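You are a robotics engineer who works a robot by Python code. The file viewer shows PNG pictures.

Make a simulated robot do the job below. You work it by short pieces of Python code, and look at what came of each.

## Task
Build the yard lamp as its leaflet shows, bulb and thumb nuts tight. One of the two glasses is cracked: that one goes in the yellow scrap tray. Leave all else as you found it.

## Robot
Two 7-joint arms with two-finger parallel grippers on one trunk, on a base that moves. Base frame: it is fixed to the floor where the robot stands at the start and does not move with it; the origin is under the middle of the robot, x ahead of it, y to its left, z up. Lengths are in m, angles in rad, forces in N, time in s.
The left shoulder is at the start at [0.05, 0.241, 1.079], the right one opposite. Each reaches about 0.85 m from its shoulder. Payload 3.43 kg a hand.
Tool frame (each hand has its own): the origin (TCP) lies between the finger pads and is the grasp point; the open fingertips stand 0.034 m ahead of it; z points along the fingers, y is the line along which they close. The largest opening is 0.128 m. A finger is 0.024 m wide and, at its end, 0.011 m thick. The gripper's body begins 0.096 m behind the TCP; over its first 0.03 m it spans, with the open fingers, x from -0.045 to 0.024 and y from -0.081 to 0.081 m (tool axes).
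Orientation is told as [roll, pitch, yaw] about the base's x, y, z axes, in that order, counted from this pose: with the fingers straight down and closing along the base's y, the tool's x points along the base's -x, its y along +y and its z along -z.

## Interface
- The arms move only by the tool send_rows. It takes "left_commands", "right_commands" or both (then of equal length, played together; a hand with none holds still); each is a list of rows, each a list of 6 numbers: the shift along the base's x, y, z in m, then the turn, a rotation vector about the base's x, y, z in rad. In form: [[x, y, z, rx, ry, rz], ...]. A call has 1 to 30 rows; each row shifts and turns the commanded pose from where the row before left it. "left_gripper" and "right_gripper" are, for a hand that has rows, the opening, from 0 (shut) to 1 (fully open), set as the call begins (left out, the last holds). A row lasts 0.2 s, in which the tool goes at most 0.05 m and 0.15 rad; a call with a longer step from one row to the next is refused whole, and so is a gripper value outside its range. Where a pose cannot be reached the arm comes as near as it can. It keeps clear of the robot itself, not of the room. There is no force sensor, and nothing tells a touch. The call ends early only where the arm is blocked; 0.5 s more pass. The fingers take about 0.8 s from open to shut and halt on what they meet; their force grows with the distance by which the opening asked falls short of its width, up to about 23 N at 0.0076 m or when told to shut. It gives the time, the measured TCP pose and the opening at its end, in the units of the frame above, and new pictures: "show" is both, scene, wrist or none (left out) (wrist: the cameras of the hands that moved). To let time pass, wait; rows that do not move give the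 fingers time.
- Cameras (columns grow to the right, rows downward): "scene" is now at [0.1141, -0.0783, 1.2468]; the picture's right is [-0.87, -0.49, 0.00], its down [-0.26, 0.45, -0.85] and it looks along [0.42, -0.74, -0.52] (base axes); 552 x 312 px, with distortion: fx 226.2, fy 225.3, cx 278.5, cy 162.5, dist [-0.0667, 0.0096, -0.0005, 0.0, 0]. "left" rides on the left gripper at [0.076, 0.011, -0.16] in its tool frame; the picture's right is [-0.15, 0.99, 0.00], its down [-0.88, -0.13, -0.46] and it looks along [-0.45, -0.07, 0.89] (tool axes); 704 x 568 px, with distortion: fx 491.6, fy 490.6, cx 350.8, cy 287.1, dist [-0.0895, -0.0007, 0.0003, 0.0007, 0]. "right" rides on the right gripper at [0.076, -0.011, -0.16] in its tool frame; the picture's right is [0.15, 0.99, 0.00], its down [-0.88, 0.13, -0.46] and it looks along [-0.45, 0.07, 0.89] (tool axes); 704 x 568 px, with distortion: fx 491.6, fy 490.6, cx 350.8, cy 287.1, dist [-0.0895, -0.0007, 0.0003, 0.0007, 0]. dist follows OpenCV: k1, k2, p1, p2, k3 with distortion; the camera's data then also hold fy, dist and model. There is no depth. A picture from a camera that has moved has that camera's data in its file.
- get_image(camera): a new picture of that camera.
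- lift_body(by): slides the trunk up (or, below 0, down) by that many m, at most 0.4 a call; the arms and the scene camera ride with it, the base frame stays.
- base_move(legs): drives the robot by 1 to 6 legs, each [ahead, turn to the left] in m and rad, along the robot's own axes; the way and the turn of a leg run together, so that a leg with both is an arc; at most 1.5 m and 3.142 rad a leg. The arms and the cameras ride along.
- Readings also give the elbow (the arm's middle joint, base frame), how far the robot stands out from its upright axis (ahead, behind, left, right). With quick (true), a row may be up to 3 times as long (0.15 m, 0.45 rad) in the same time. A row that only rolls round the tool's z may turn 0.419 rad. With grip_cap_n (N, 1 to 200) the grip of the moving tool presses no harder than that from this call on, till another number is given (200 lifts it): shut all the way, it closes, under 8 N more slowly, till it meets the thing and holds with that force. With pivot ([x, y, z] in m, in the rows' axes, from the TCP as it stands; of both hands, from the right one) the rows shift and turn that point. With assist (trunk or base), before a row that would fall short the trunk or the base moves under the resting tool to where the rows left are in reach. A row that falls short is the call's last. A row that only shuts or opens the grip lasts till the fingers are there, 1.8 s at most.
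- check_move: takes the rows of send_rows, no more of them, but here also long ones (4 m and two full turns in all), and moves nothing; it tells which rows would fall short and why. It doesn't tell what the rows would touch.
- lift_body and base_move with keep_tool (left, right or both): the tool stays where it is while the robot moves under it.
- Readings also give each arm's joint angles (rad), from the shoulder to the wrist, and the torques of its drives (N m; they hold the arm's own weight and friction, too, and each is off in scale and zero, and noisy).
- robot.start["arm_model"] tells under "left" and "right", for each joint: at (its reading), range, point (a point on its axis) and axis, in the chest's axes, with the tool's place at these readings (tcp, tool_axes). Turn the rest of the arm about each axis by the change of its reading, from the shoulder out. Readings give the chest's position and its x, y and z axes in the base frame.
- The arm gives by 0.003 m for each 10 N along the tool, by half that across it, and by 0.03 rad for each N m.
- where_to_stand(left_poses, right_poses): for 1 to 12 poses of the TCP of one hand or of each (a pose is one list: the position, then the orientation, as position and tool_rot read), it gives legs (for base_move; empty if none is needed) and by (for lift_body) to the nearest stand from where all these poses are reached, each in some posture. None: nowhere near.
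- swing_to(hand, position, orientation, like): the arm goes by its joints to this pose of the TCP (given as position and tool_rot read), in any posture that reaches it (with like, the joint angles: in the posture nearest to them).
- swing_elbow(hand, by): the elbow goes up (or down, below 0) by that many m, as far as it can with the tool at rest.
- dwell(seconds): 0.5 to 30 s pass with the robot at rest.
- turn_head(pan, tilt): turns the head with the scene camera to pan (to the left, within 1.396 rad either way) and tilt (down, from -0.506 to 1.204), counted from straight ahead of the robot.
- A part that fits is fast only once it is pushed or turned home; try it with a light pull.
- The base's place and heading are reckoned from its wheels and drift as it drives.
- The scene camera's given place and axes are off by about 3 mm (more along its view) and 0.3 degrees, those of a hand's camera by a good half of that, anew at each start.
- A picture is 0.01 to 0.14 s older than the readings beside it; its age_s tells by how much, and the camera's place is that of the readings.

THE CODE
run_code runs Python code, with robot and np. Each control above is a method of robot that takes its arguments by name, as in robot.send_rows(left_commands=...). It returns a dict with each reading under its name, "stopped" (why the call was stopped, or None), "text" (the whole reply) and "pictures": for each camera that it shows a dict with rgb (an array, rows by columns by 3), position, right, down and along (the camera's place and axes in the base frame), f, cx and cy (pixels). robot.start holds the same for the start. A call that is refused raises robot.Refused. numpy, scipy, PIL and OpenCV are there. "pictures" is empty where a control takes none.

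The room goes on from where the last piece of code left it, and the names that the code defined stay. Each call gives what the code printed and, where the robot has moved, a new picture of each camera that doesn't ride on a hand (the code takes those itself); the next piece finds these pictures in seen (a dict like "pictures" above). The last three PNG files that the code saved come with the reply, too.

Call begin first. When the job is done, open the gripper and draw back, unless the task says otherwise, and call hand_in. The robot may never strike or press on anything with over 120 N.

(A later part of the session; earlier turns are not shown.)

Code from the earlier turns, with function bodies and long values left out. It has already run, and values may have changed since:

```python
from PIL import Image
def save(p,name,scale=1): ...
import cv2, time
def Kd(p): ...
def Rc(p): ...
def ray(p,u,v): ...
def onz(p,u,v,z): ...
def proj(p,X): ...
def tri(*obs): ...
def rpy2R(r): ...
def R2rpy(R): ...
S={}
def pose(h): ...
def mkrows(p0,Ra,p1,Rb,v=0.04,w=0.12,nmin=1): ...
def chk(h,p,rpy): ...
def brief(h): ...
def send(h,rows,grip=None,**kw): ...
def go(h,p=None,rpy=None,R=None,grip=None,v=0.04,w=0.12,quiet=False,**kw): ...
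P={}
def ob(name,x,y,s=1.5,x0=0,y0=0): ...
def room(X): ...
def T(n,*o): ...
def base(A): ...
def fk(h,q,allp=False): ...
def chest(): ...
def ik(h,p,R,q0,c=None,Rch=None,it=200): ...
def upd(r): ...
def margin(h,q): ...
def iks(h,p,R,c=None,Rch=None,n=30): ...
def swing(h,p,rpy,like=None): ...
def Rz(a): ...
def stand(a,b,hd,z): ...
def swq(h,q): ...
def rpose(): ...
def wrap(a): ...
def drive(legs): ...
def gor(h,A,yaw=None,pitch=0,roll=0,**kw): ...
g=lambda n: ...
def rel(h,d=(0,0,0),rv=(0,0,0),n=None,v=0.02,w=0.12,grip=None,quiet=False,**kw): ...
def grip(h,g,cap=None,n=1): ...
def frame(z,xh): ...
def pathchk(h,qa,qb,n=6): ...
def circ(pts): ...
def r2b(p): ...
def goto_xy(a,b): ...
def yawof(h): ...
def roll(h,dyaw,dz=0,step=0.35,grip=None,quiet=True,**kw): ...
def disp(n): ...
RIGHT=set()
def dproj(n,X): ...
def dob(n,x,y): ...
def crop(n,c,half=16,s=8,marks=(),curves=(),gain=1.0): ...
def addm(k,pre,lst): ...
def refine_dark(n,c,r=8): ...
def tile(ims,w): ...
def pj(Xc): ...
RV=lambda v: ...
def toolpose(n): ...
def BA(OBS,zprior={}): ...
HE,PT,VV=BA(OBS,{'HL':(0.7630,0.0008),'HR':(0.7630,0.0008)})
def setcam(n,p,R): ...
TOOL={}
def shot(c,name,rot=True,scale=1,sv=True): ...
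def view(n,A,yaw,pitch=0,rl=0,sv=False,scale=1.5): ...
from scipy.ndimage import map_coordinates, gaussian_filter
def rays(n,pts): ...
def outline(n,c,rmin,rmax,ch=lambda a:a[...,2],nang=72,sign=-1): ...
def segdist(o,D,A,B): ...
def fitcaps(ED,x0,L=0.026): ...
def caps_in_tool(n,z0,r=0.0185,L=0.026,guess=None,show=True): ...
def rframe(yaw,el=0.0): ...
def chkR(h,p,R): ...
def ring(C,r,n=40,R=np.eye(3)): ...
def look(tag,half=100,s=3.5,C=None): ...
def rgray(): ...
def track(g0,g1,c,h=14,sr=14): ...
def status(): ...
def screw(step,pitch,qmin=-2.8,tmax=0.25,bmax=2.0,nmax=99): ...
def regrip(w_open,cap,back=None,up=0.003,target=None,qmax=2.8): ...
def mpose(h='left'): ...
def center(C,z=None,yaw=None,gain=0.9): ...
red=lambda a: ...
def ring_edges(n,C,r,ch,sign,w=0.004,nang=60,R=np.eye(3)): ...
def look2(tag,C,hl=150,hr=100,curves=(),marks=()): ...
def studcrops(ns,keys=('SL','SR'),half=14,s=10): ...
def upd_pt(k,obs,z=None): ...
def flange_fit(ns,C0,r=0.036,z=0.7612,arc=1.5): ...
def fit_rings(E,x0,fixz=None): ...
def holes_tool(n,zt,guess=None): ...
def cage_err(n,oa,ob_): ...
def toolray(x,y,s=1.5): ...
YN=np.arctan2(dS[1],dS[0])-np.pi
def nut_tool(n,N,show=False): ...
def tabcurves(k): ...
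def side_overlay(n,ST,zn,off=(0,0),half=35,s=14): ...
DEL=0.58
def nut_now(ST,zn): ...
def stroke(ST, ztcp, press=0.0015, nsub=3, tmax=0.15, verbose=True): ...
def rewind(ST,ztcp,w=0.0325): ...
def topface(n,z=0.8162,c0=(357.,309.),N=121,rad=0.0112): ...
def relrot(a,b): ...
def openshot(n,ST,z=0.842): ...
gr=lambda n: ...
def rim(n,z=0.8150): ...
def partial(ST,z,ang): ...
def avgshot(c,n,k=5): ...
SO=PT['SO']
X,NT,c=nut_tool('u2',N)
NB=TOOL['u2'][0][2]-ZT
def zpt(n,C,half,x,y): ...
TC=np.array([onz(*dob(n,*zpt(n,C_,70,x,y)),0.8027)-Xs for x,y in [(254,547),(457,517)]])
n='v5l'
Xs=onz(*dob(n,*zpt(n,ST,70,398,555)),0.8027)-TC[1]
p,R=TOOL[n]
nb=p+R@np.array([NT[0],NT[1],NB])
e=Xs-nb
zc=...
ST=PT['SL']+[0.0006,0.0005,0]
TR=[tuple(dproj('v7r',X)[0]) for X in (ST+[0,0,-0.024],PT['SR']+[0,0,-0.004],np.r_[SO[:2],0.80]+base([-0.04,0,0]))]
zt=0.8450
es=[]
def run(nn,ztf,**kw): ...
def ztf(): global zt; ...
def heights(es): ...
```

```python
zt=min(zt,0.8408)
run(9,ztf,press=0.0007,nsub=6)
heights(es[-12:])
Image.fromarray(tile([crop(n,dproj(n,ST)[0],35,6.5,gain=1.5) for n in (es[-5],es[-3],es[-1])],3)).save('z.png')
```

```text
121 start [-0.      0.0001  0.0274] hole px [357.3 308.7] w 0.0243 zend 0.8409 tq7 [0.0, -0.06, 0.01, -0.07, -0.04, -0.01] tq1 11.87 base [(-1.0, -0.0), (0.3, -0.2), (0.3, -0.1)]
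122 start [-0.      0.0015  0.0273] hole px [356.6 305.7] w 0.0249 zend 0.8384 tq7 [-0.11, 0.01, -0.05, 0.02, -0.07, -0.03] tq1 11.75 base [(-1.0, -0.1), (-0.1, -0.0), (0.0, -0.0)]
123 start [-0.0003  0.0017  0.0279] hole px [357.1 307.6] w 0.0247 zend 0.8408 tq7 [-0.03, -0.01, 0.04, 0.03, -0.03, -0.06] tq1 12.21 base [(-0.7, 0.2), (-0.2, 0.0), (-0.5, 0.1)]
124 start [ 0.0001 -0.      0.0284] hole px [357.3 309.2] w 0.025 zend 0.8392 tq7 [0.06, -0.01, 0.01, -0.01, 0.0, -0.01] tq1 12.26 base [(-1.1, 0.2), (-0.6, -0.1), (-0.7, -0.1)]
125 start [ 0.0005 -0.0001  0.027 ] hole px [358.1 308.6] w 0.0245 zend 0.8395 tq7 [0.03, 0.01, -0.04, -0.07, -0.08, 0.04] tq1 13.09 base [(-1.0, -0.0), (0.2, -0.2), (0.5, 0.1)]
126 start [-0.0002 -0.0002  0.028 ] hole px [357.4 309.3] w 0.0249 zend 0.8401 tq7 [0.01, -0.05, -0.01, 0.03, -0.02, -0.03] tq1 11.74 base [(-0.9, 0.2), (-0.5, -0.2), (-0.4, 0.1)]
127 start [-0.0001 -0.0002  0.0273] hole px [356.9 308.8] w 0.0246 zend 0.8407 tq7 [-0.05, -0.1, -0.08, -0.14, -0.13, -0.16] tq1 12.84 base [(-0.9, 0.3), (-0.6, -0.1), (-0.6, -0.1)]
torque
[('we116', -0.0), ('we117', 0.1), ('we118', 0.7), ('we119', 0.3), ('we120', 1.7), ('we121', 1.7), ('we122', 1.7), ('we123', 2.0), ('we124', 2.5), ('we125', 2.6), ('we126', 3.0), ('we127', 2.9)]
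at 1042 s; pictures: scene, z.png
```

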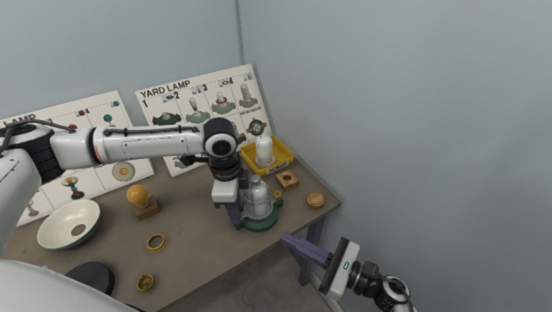

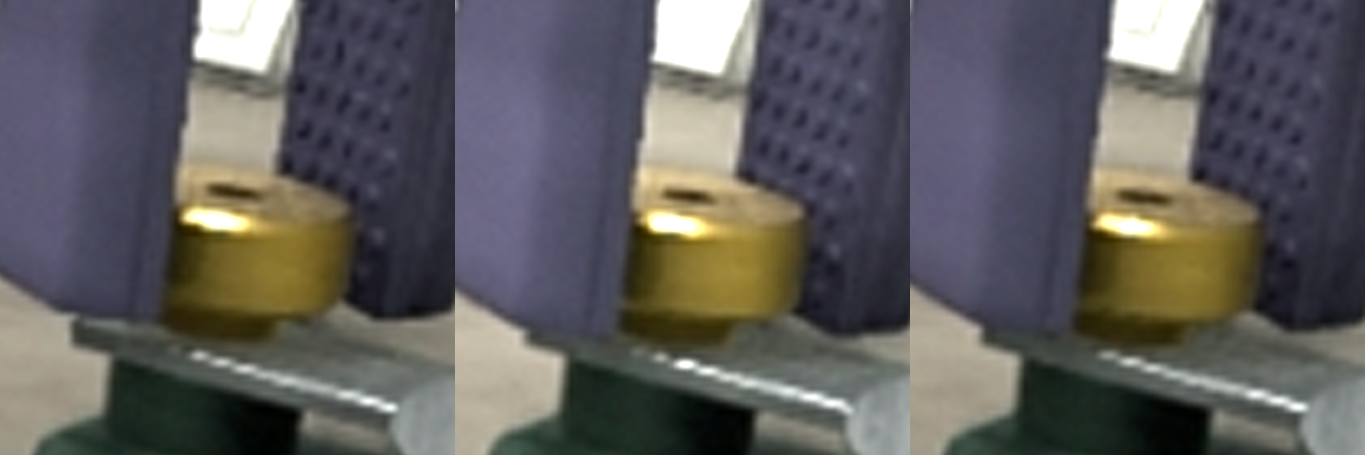

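```python
for i in range(2):
    tq=stroke(ST,0.8395,press=0.0005,nsub=8,tmax=0.6); shot('right',f'we{stroke.k}',sv=False); es.append(f'we{stroke.k}')
heights(es[-7:])
rewind(ST,0.8395)
send('left',[[0.]*6],0.0)
xs=[]
for i in range(10):
    shot('left',f'x{i}',sv=False); xs.append(f'x{i}'); print(i,S['left_tool_rot'][2],S['left_width'],S['left_joint torques'][6])
    if i<9: roll('left',-0.08)
def rim2(n):
    c=refine_dark(n,np.array([357.,308.]),11); X=onz(*dob(n,*c),0.8162)
    a=np.linspace(0.3,2.9,600); prof=[(0.0105+0.002*t,0.8162-0.0006*t) for t in np.linspace(0,1,10)]+[(0.0127,0.8155-0.010*t) for t in np.linspace(0,1,22)]
    uv=dproj(n,np.array([[X[0]+r*np.cos(t),X[1]+r*np.sin(t),z] for r,z in prof for t in a]))
    im=disp(n).astype(float); return np.stack([map_coordinates(im[...,k],[uv[:,1],uv[:,0]],order=3).reshape(32,600) for k in range(3)],-1).clip(0,255).astype(np.uint8)
Image.fromarray(cv2.resize(np.clip(np.vstack([rim2(n) for n in xs])*1.5,0,255).astype(np.uint8),(1200,800),interpolation=cv2.INTER_CUBIC)).save('z.png')
```

```text
128 start [ 0.0005 -0.0008  0.0267] hole px [356.5 310.6] w 0.0248 zend 0.8399 tq7 [-0.22, -0.17, -0.16, -0.05, -0.18, -0.19, -0.15, -0.14] tq1 11.77 base [(-1.0, 0.1), (-0.0, -0.1), (0.2, -0.1)]
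129 start [-0.0005 -0.0003  0.0269] hole px [354.4 308.9] w 0.0246 zend 0.8391 tq7 [-0.12, -0.19, -0.12, -0.1, -0.11, -0.09, -0.2, -0.16] tq1 11.39 base [(-1.0, 0.2), (-0.3, 0.0), (-0.3, 0.1)]
[('we123', 0.0), ('we124', 0.2), ('we125', 0.4), ('we126', 1.0), ('we127', 0.9), ('we128', 1.0), ('we129', 1.0)]
0 -1.244 0.0245 -0.02
1 -1.318 0.0246 -0.18
2 -1.401 0.0245 -0.16
3 -1.487 0.0246 -0.1
4 -1.557 0.0248 -0.22
5 -1.648 0.0249 -0.13
6 -1.725 0.0252 -0.17
7 -1.807 0.0248 -0.08
8 -1.882 0.0247 -0.07
9 -1.961 0.0248 -0.2
at 1077 s; pictures: scene, z.png
```

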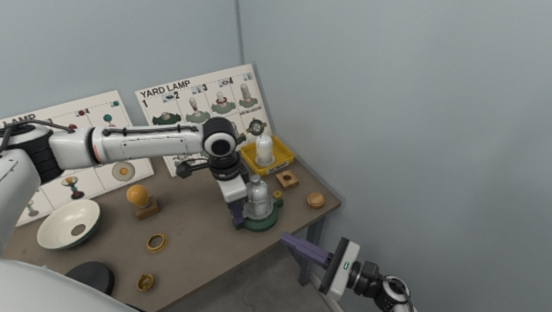

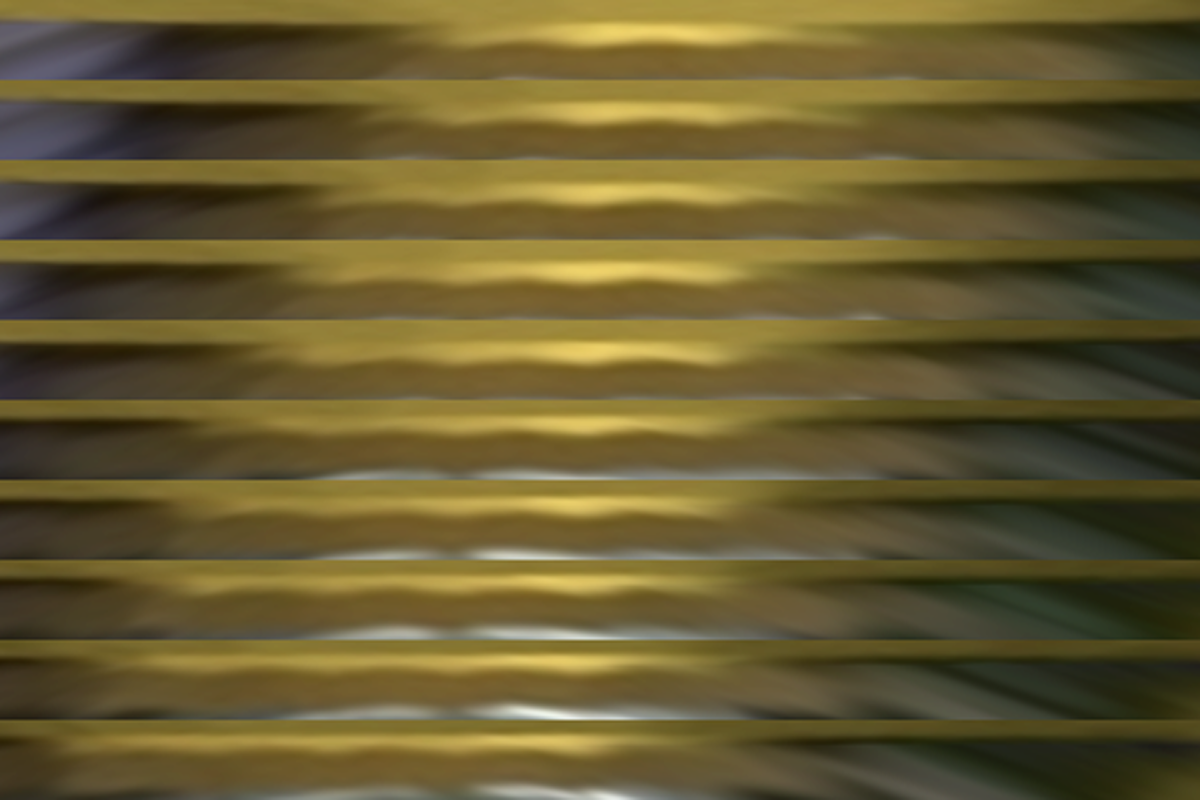

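```python
def brisk(ST):
    rewind(ST,0.8395); send('left',[[0.]*6],0.0)
    roll('left',-2*DEL+0.04,step=0.3); print('tq7',S['left_joint torques'][6],'w',S['left_width'],S['left_tool_rot'])
    send('left',[[0.]*6]*2,0.0325/0.128)
    roll('left',wrap(YN-S['left_tool_rot'][2]),step=0.3)
brisk(ST)
send('left',[[0.]*6]*2,0.045/0.128)
rel('left',[0,0,0.145],v=0.02); brief('left')
ST=PT['SR']
go('left',[ST[0],ST[1],0.985],[0,0,YN],v=0.025)
go('left',[ST[0],ST[1],0.875],[0,0,YN],v=0.015)
upd(robot.dwell(seconds=0.6))
shot('left','aa',sv=False); X,t,c=nut_tool('aa',np.r_[ST[:2],0.8162]); print(X-ST)
Image.fromarray(crop('aa',c,110,3.2,[c])).save('z.png')
```

```text
tq7 -0.1 w 0.0249 [0.0, 0.004, -2.358]
left [0.4945, -0.7444, 0.9836] [0.0, 0.001, -1.822] w 0.0447 tq [12.18, -0.44, 5.74, -0.33, 0.04, -0.05, 0.01] 
left [0.4945, -0.7444, 0.9836] [0.0, 0.001, -1.822] w 0.0447 q [1.511, 0.944, -1.36, 1.916, 1.592, -1.737, 0.34] elb [0.6466, -0.4896, 1.1698] stop None t 1089.6
left [0.4599, -0.8753, 0.9834] [-0.002, -0.003, -1.832] w 0.0447 q [1.536, 0.518, -1.381, 1.377, 1.506, -1.733, 0.211] elb [0.5785, -0.6039, 1.1703] stop None t 1091.3
left [0.4608, -0.8735, 0.8762] [0.005, 0.005, -1.83] w 0.0447 q [1.363, 0.518, -1.459, 1.363, 1.389, -1.546, 0.199] elb [0.5752, -0.5968, 1.1245] stop None t 1093.2
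nut world [ 0.4604 -0.8739  0.8162] tool [-0.0008 -0.0003  0.0595] rpy [ 0.0052  0.0027 -1.8315]
[-0.0003 -0.0006  0.0033]
at 1094 s; pictures: scene, z.png
```

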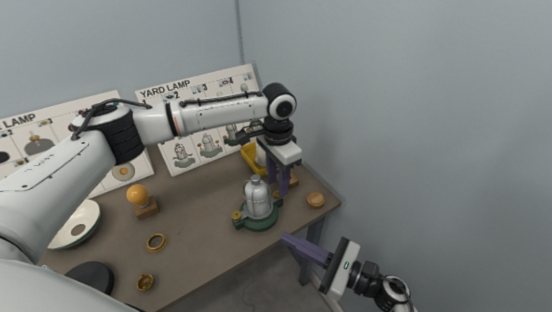

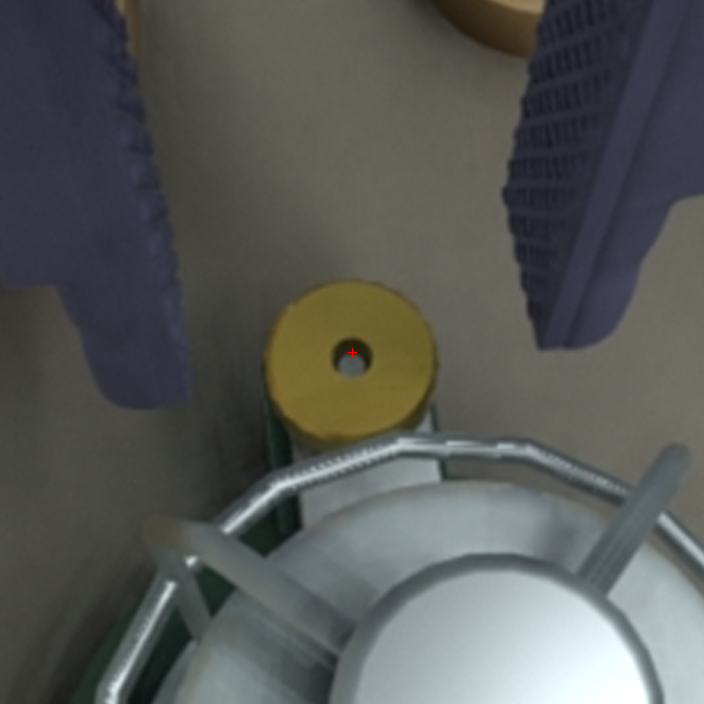

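```python
go('left',[ST[0],ST[1],0.841],[0,0,YN],v=0.008,grip=0.036/0.128)
stroke.pressed=0
tq=stroke(ST,0.8397,press=0,nsub=6,tmax=0.6)
brisk(ST)
send('left',[[0.]*6]*2,0.045/0.128)
rel('left',[0,0,0.15],v=0.02); brief('left')
```

```text
left [0.4606, -0.8736, 0.8402] [-0.002, -0.004, -1.82] w 0.0359 q [1.326, 0.517, -1.504, 1.342, 1.375, -1.466, 0.199] elb [0.571, -0.5951, 1.1102] stop None t 1095.2
130 start [ 0.0007 -0.0001  0.0278] hole px [357.4 311.3] w 0.0246 zend 0.841 tq7 [-0.08, -0.16, -0.14, -0.12, -0.12, -0.16] tq1 15.99 base [(-0.6, 0.0), (-11.4, 14.0), (-0.6, -0.1)]
tq7 -0.29 w 0.0247 [-0.003, -0.001, -2.359]
left [0.4603, -0.8723, 0.9911] [-0.002, 0.0, -1.83] w 0.0449 tq [15.36, -1.22, 5.0, 0.37, -0.1, -0.02, 0.03] 
left [0.4603, -0.8723, 0.9911] [-0.002, 0.0, -1.83] w 0.0449 q [1.557, 0.525, -1.388, 1.382, 1.529, -1.742, 0.216] elb [0.5794, -0.5993, 1.1784] stop None t 1116.0
at 1116 s; pictures: scene
```

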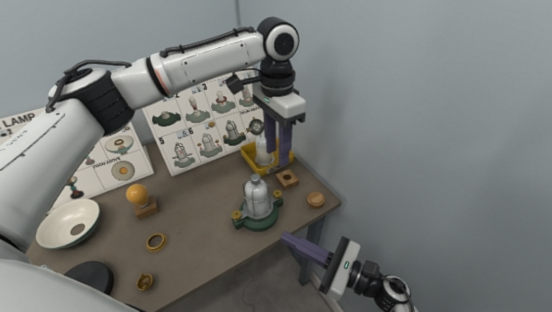

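```python
gor('left',[0.66,-0.60,1.04],-1.0,grip=1)
view('fin0',[0.66,-0.66,1.02],-0.2,sv=True,scale=1.3)
gor('left',[0.60,-0.52,1.06],-1.3,-0.2)
go('right',base([0.50,-0.665,0.80]),R=rframe(0.1,0.2),grip=1,v=0.02); print(room(S['right_elbow']))
upd(robot.dwell(seconds=0.8))
avgshot('right','fin1')
Image.fromarray(P['fin1']['rgb']).resize((1056,852),Image.LANCZOS).save('fin1.png')
Image.fromarray(np.hstack([crop('fin1',dproj('fin1',PT[k])[0],35,10,gain=1.2) for k in('SL','SR')])).save('z.png')
```

```text
left [0.4767, -0.7566, 1.0407] [-0.005, -0.004, -1.267] w 0.1277 q [1.662, 0.867, -1.372, 1.862, 1.705, -1.805, 0.941] elb [0.6353, -0.5093, 1.2036] stop None t 1117.5
left [0.4568, -0.8118, 1.019] [0.007, -0.001, -0.48] w 0.1277 q [1.667, 0.686, -1.449, 1.66, 1.663, -1.752, 1.698] elb [0.6062, -0.5582, 1.2049] stop None t 1119.9
left [0.439, -0.6602, 1.0587] [-0.004, -0.202, -1.571] w 0.1277 q [1.691, 1.145, -1.225, 2.381, 1.785, -1.714, 0.885] elb [0.6535, -0.4257, 1.2042] stop None t 1122.3
right [0.3033, -0.7745, 0.8015] [-3.121, 1.373, -0.158] w 0.128 q [-0.171, 0.068, -0.426, 1.426, -0.883, 0.78, -2.306] elb [-0.1249, -0.5443, 0.8676] stop None t 1123.9
[ 0.0259 -0.5578  0.8676]
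at 1125 s; pictures: scene, fin0.png, fin1.png, z.png
```

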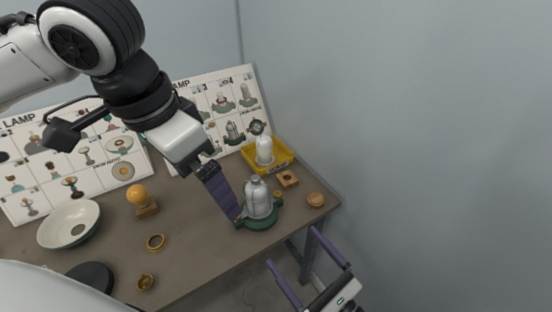

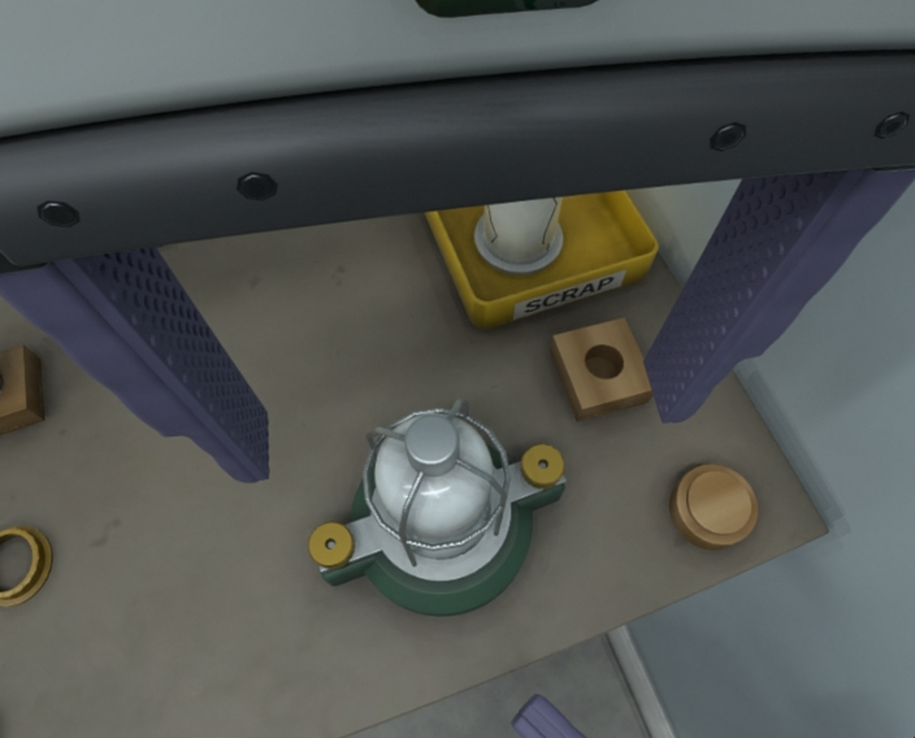

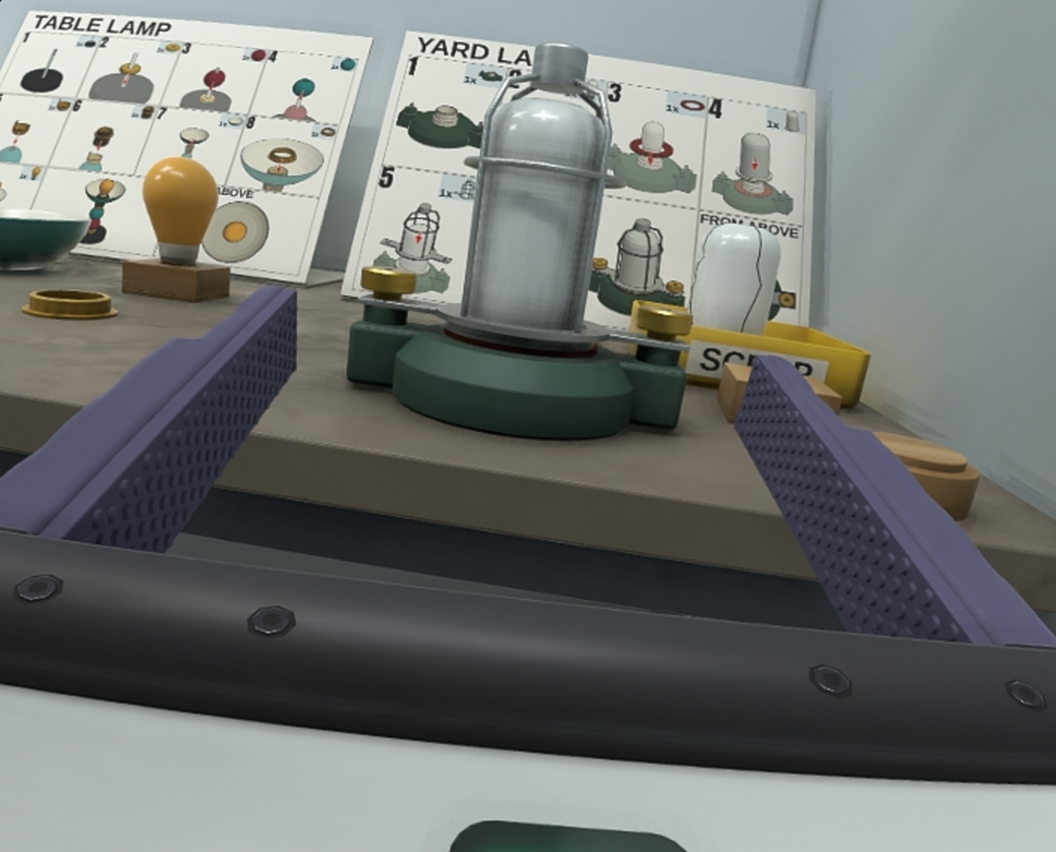

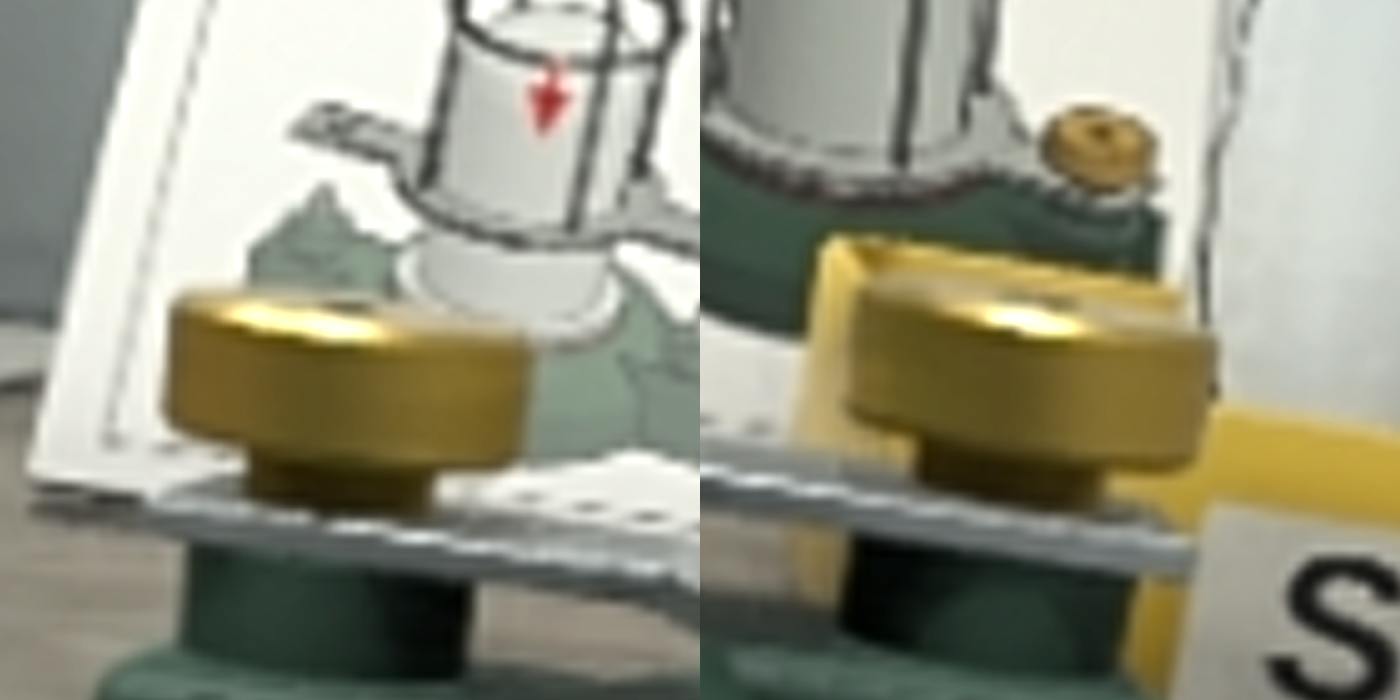

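```python
go('right',base([0.42,-0.66,0.83]),R=rframe(0.1,0.0))
drive([[-0.18,0]])
gor('left',[0.40,-0.02,1.0],-0.6,0)
r=upd(robot.turn_head(pan=0.75,tilt=0.6)); shot('scene','end1',scale=2)
r=upd(robot.turn_head(pan=0.4,tilt=0.6)); shot('scene','end2',scale=2)
brief('left');brief('right')
```

```text
right [0.2272, -0.7486, 0.8283] [-2.832, 1.569, 0.133] w 0.128 q [-0.361, 0.414, -0.483, 1.897, -1.018, 0.48, -1.993] elb [-0.2409, -0.5355, 0.9043] stop None t 1125.7
stopped None room pose [ 0.1124 -0.249  -0.926 ] [0.418, 0.28, 0.577, 0.424]
!! left hand out of reach, approached as far as the arm can row 2 (row 2: joint 4 at its end (1 is at the shoulder); short by 0.024 m and 0.052 rad)
left [0.374, -0.4467, 1.0521] [-0.013, -0.174, -1.473] w 0.1277 q [1.698, 1.276, -1.187, 2.513, 1.869, -1.726, 0.991] elb [0.5909, -0.2191, 1.2022] stop None t 1128.2
left [0.374, -0.4468, 1.0521] [-0.013, -0.171, -1.477] w 0.1277 q [1.698, 1.274, -1.189, 2.512, 1.869, -1.726, 0.991] elb [0.5935, -0.2192, 1.1999] stop None t 1130.7
right [0.1608, -0.5836, 0.8285] [3.105, 1.566, -0.215] w 0.128 q [-0.361, 0.412, -0.48, 1.894, -1.014, 0.485, -1.997] elb [-0.3053, -0.3678, 0.9056] stop None t 1130.7
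at 1131 s; pictures: scene, end1.png, end2.png
```

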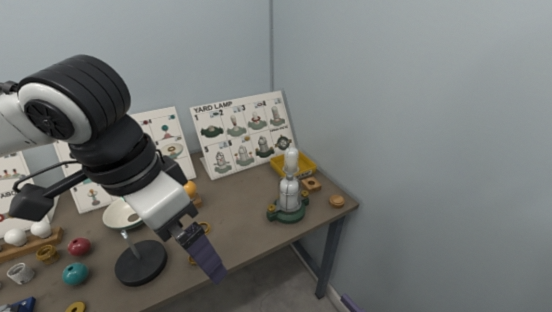

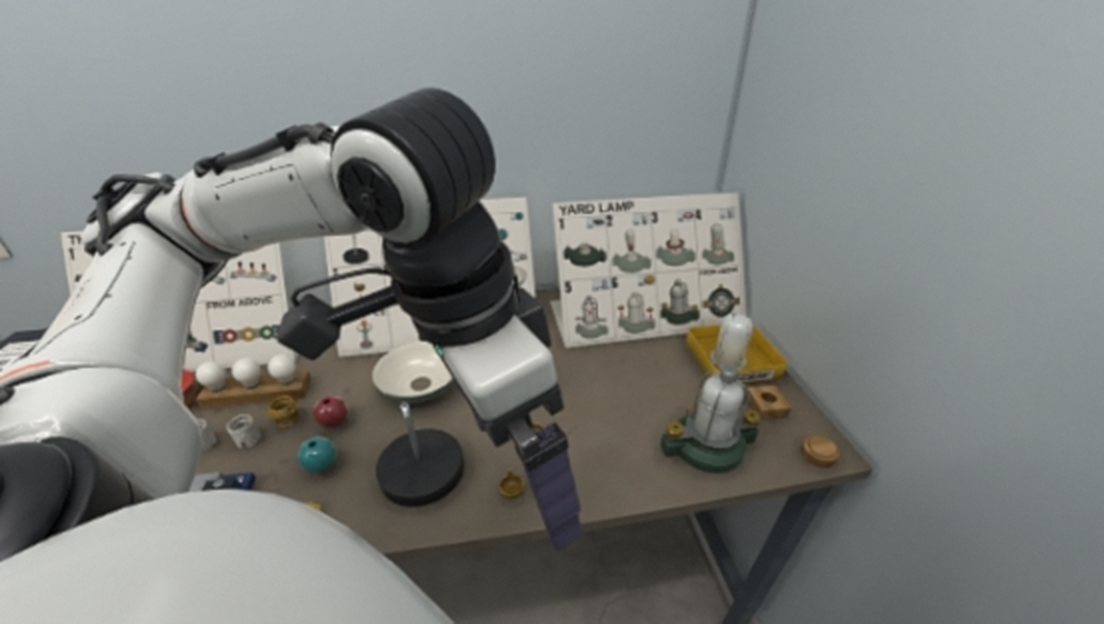

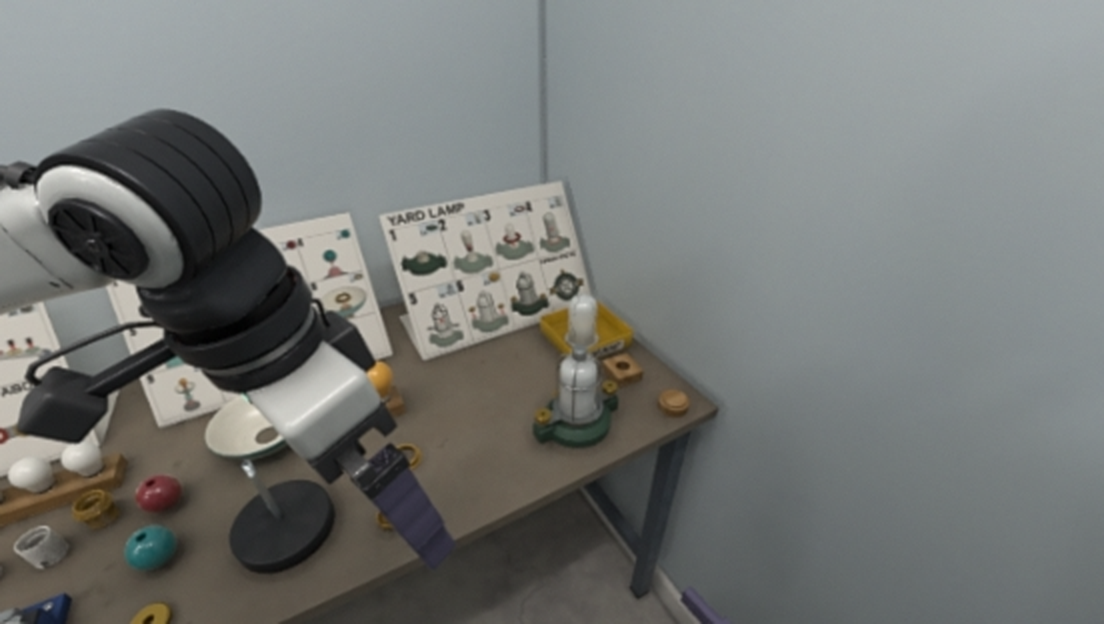

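Request:
hand_in()

```text
Handed in.
```

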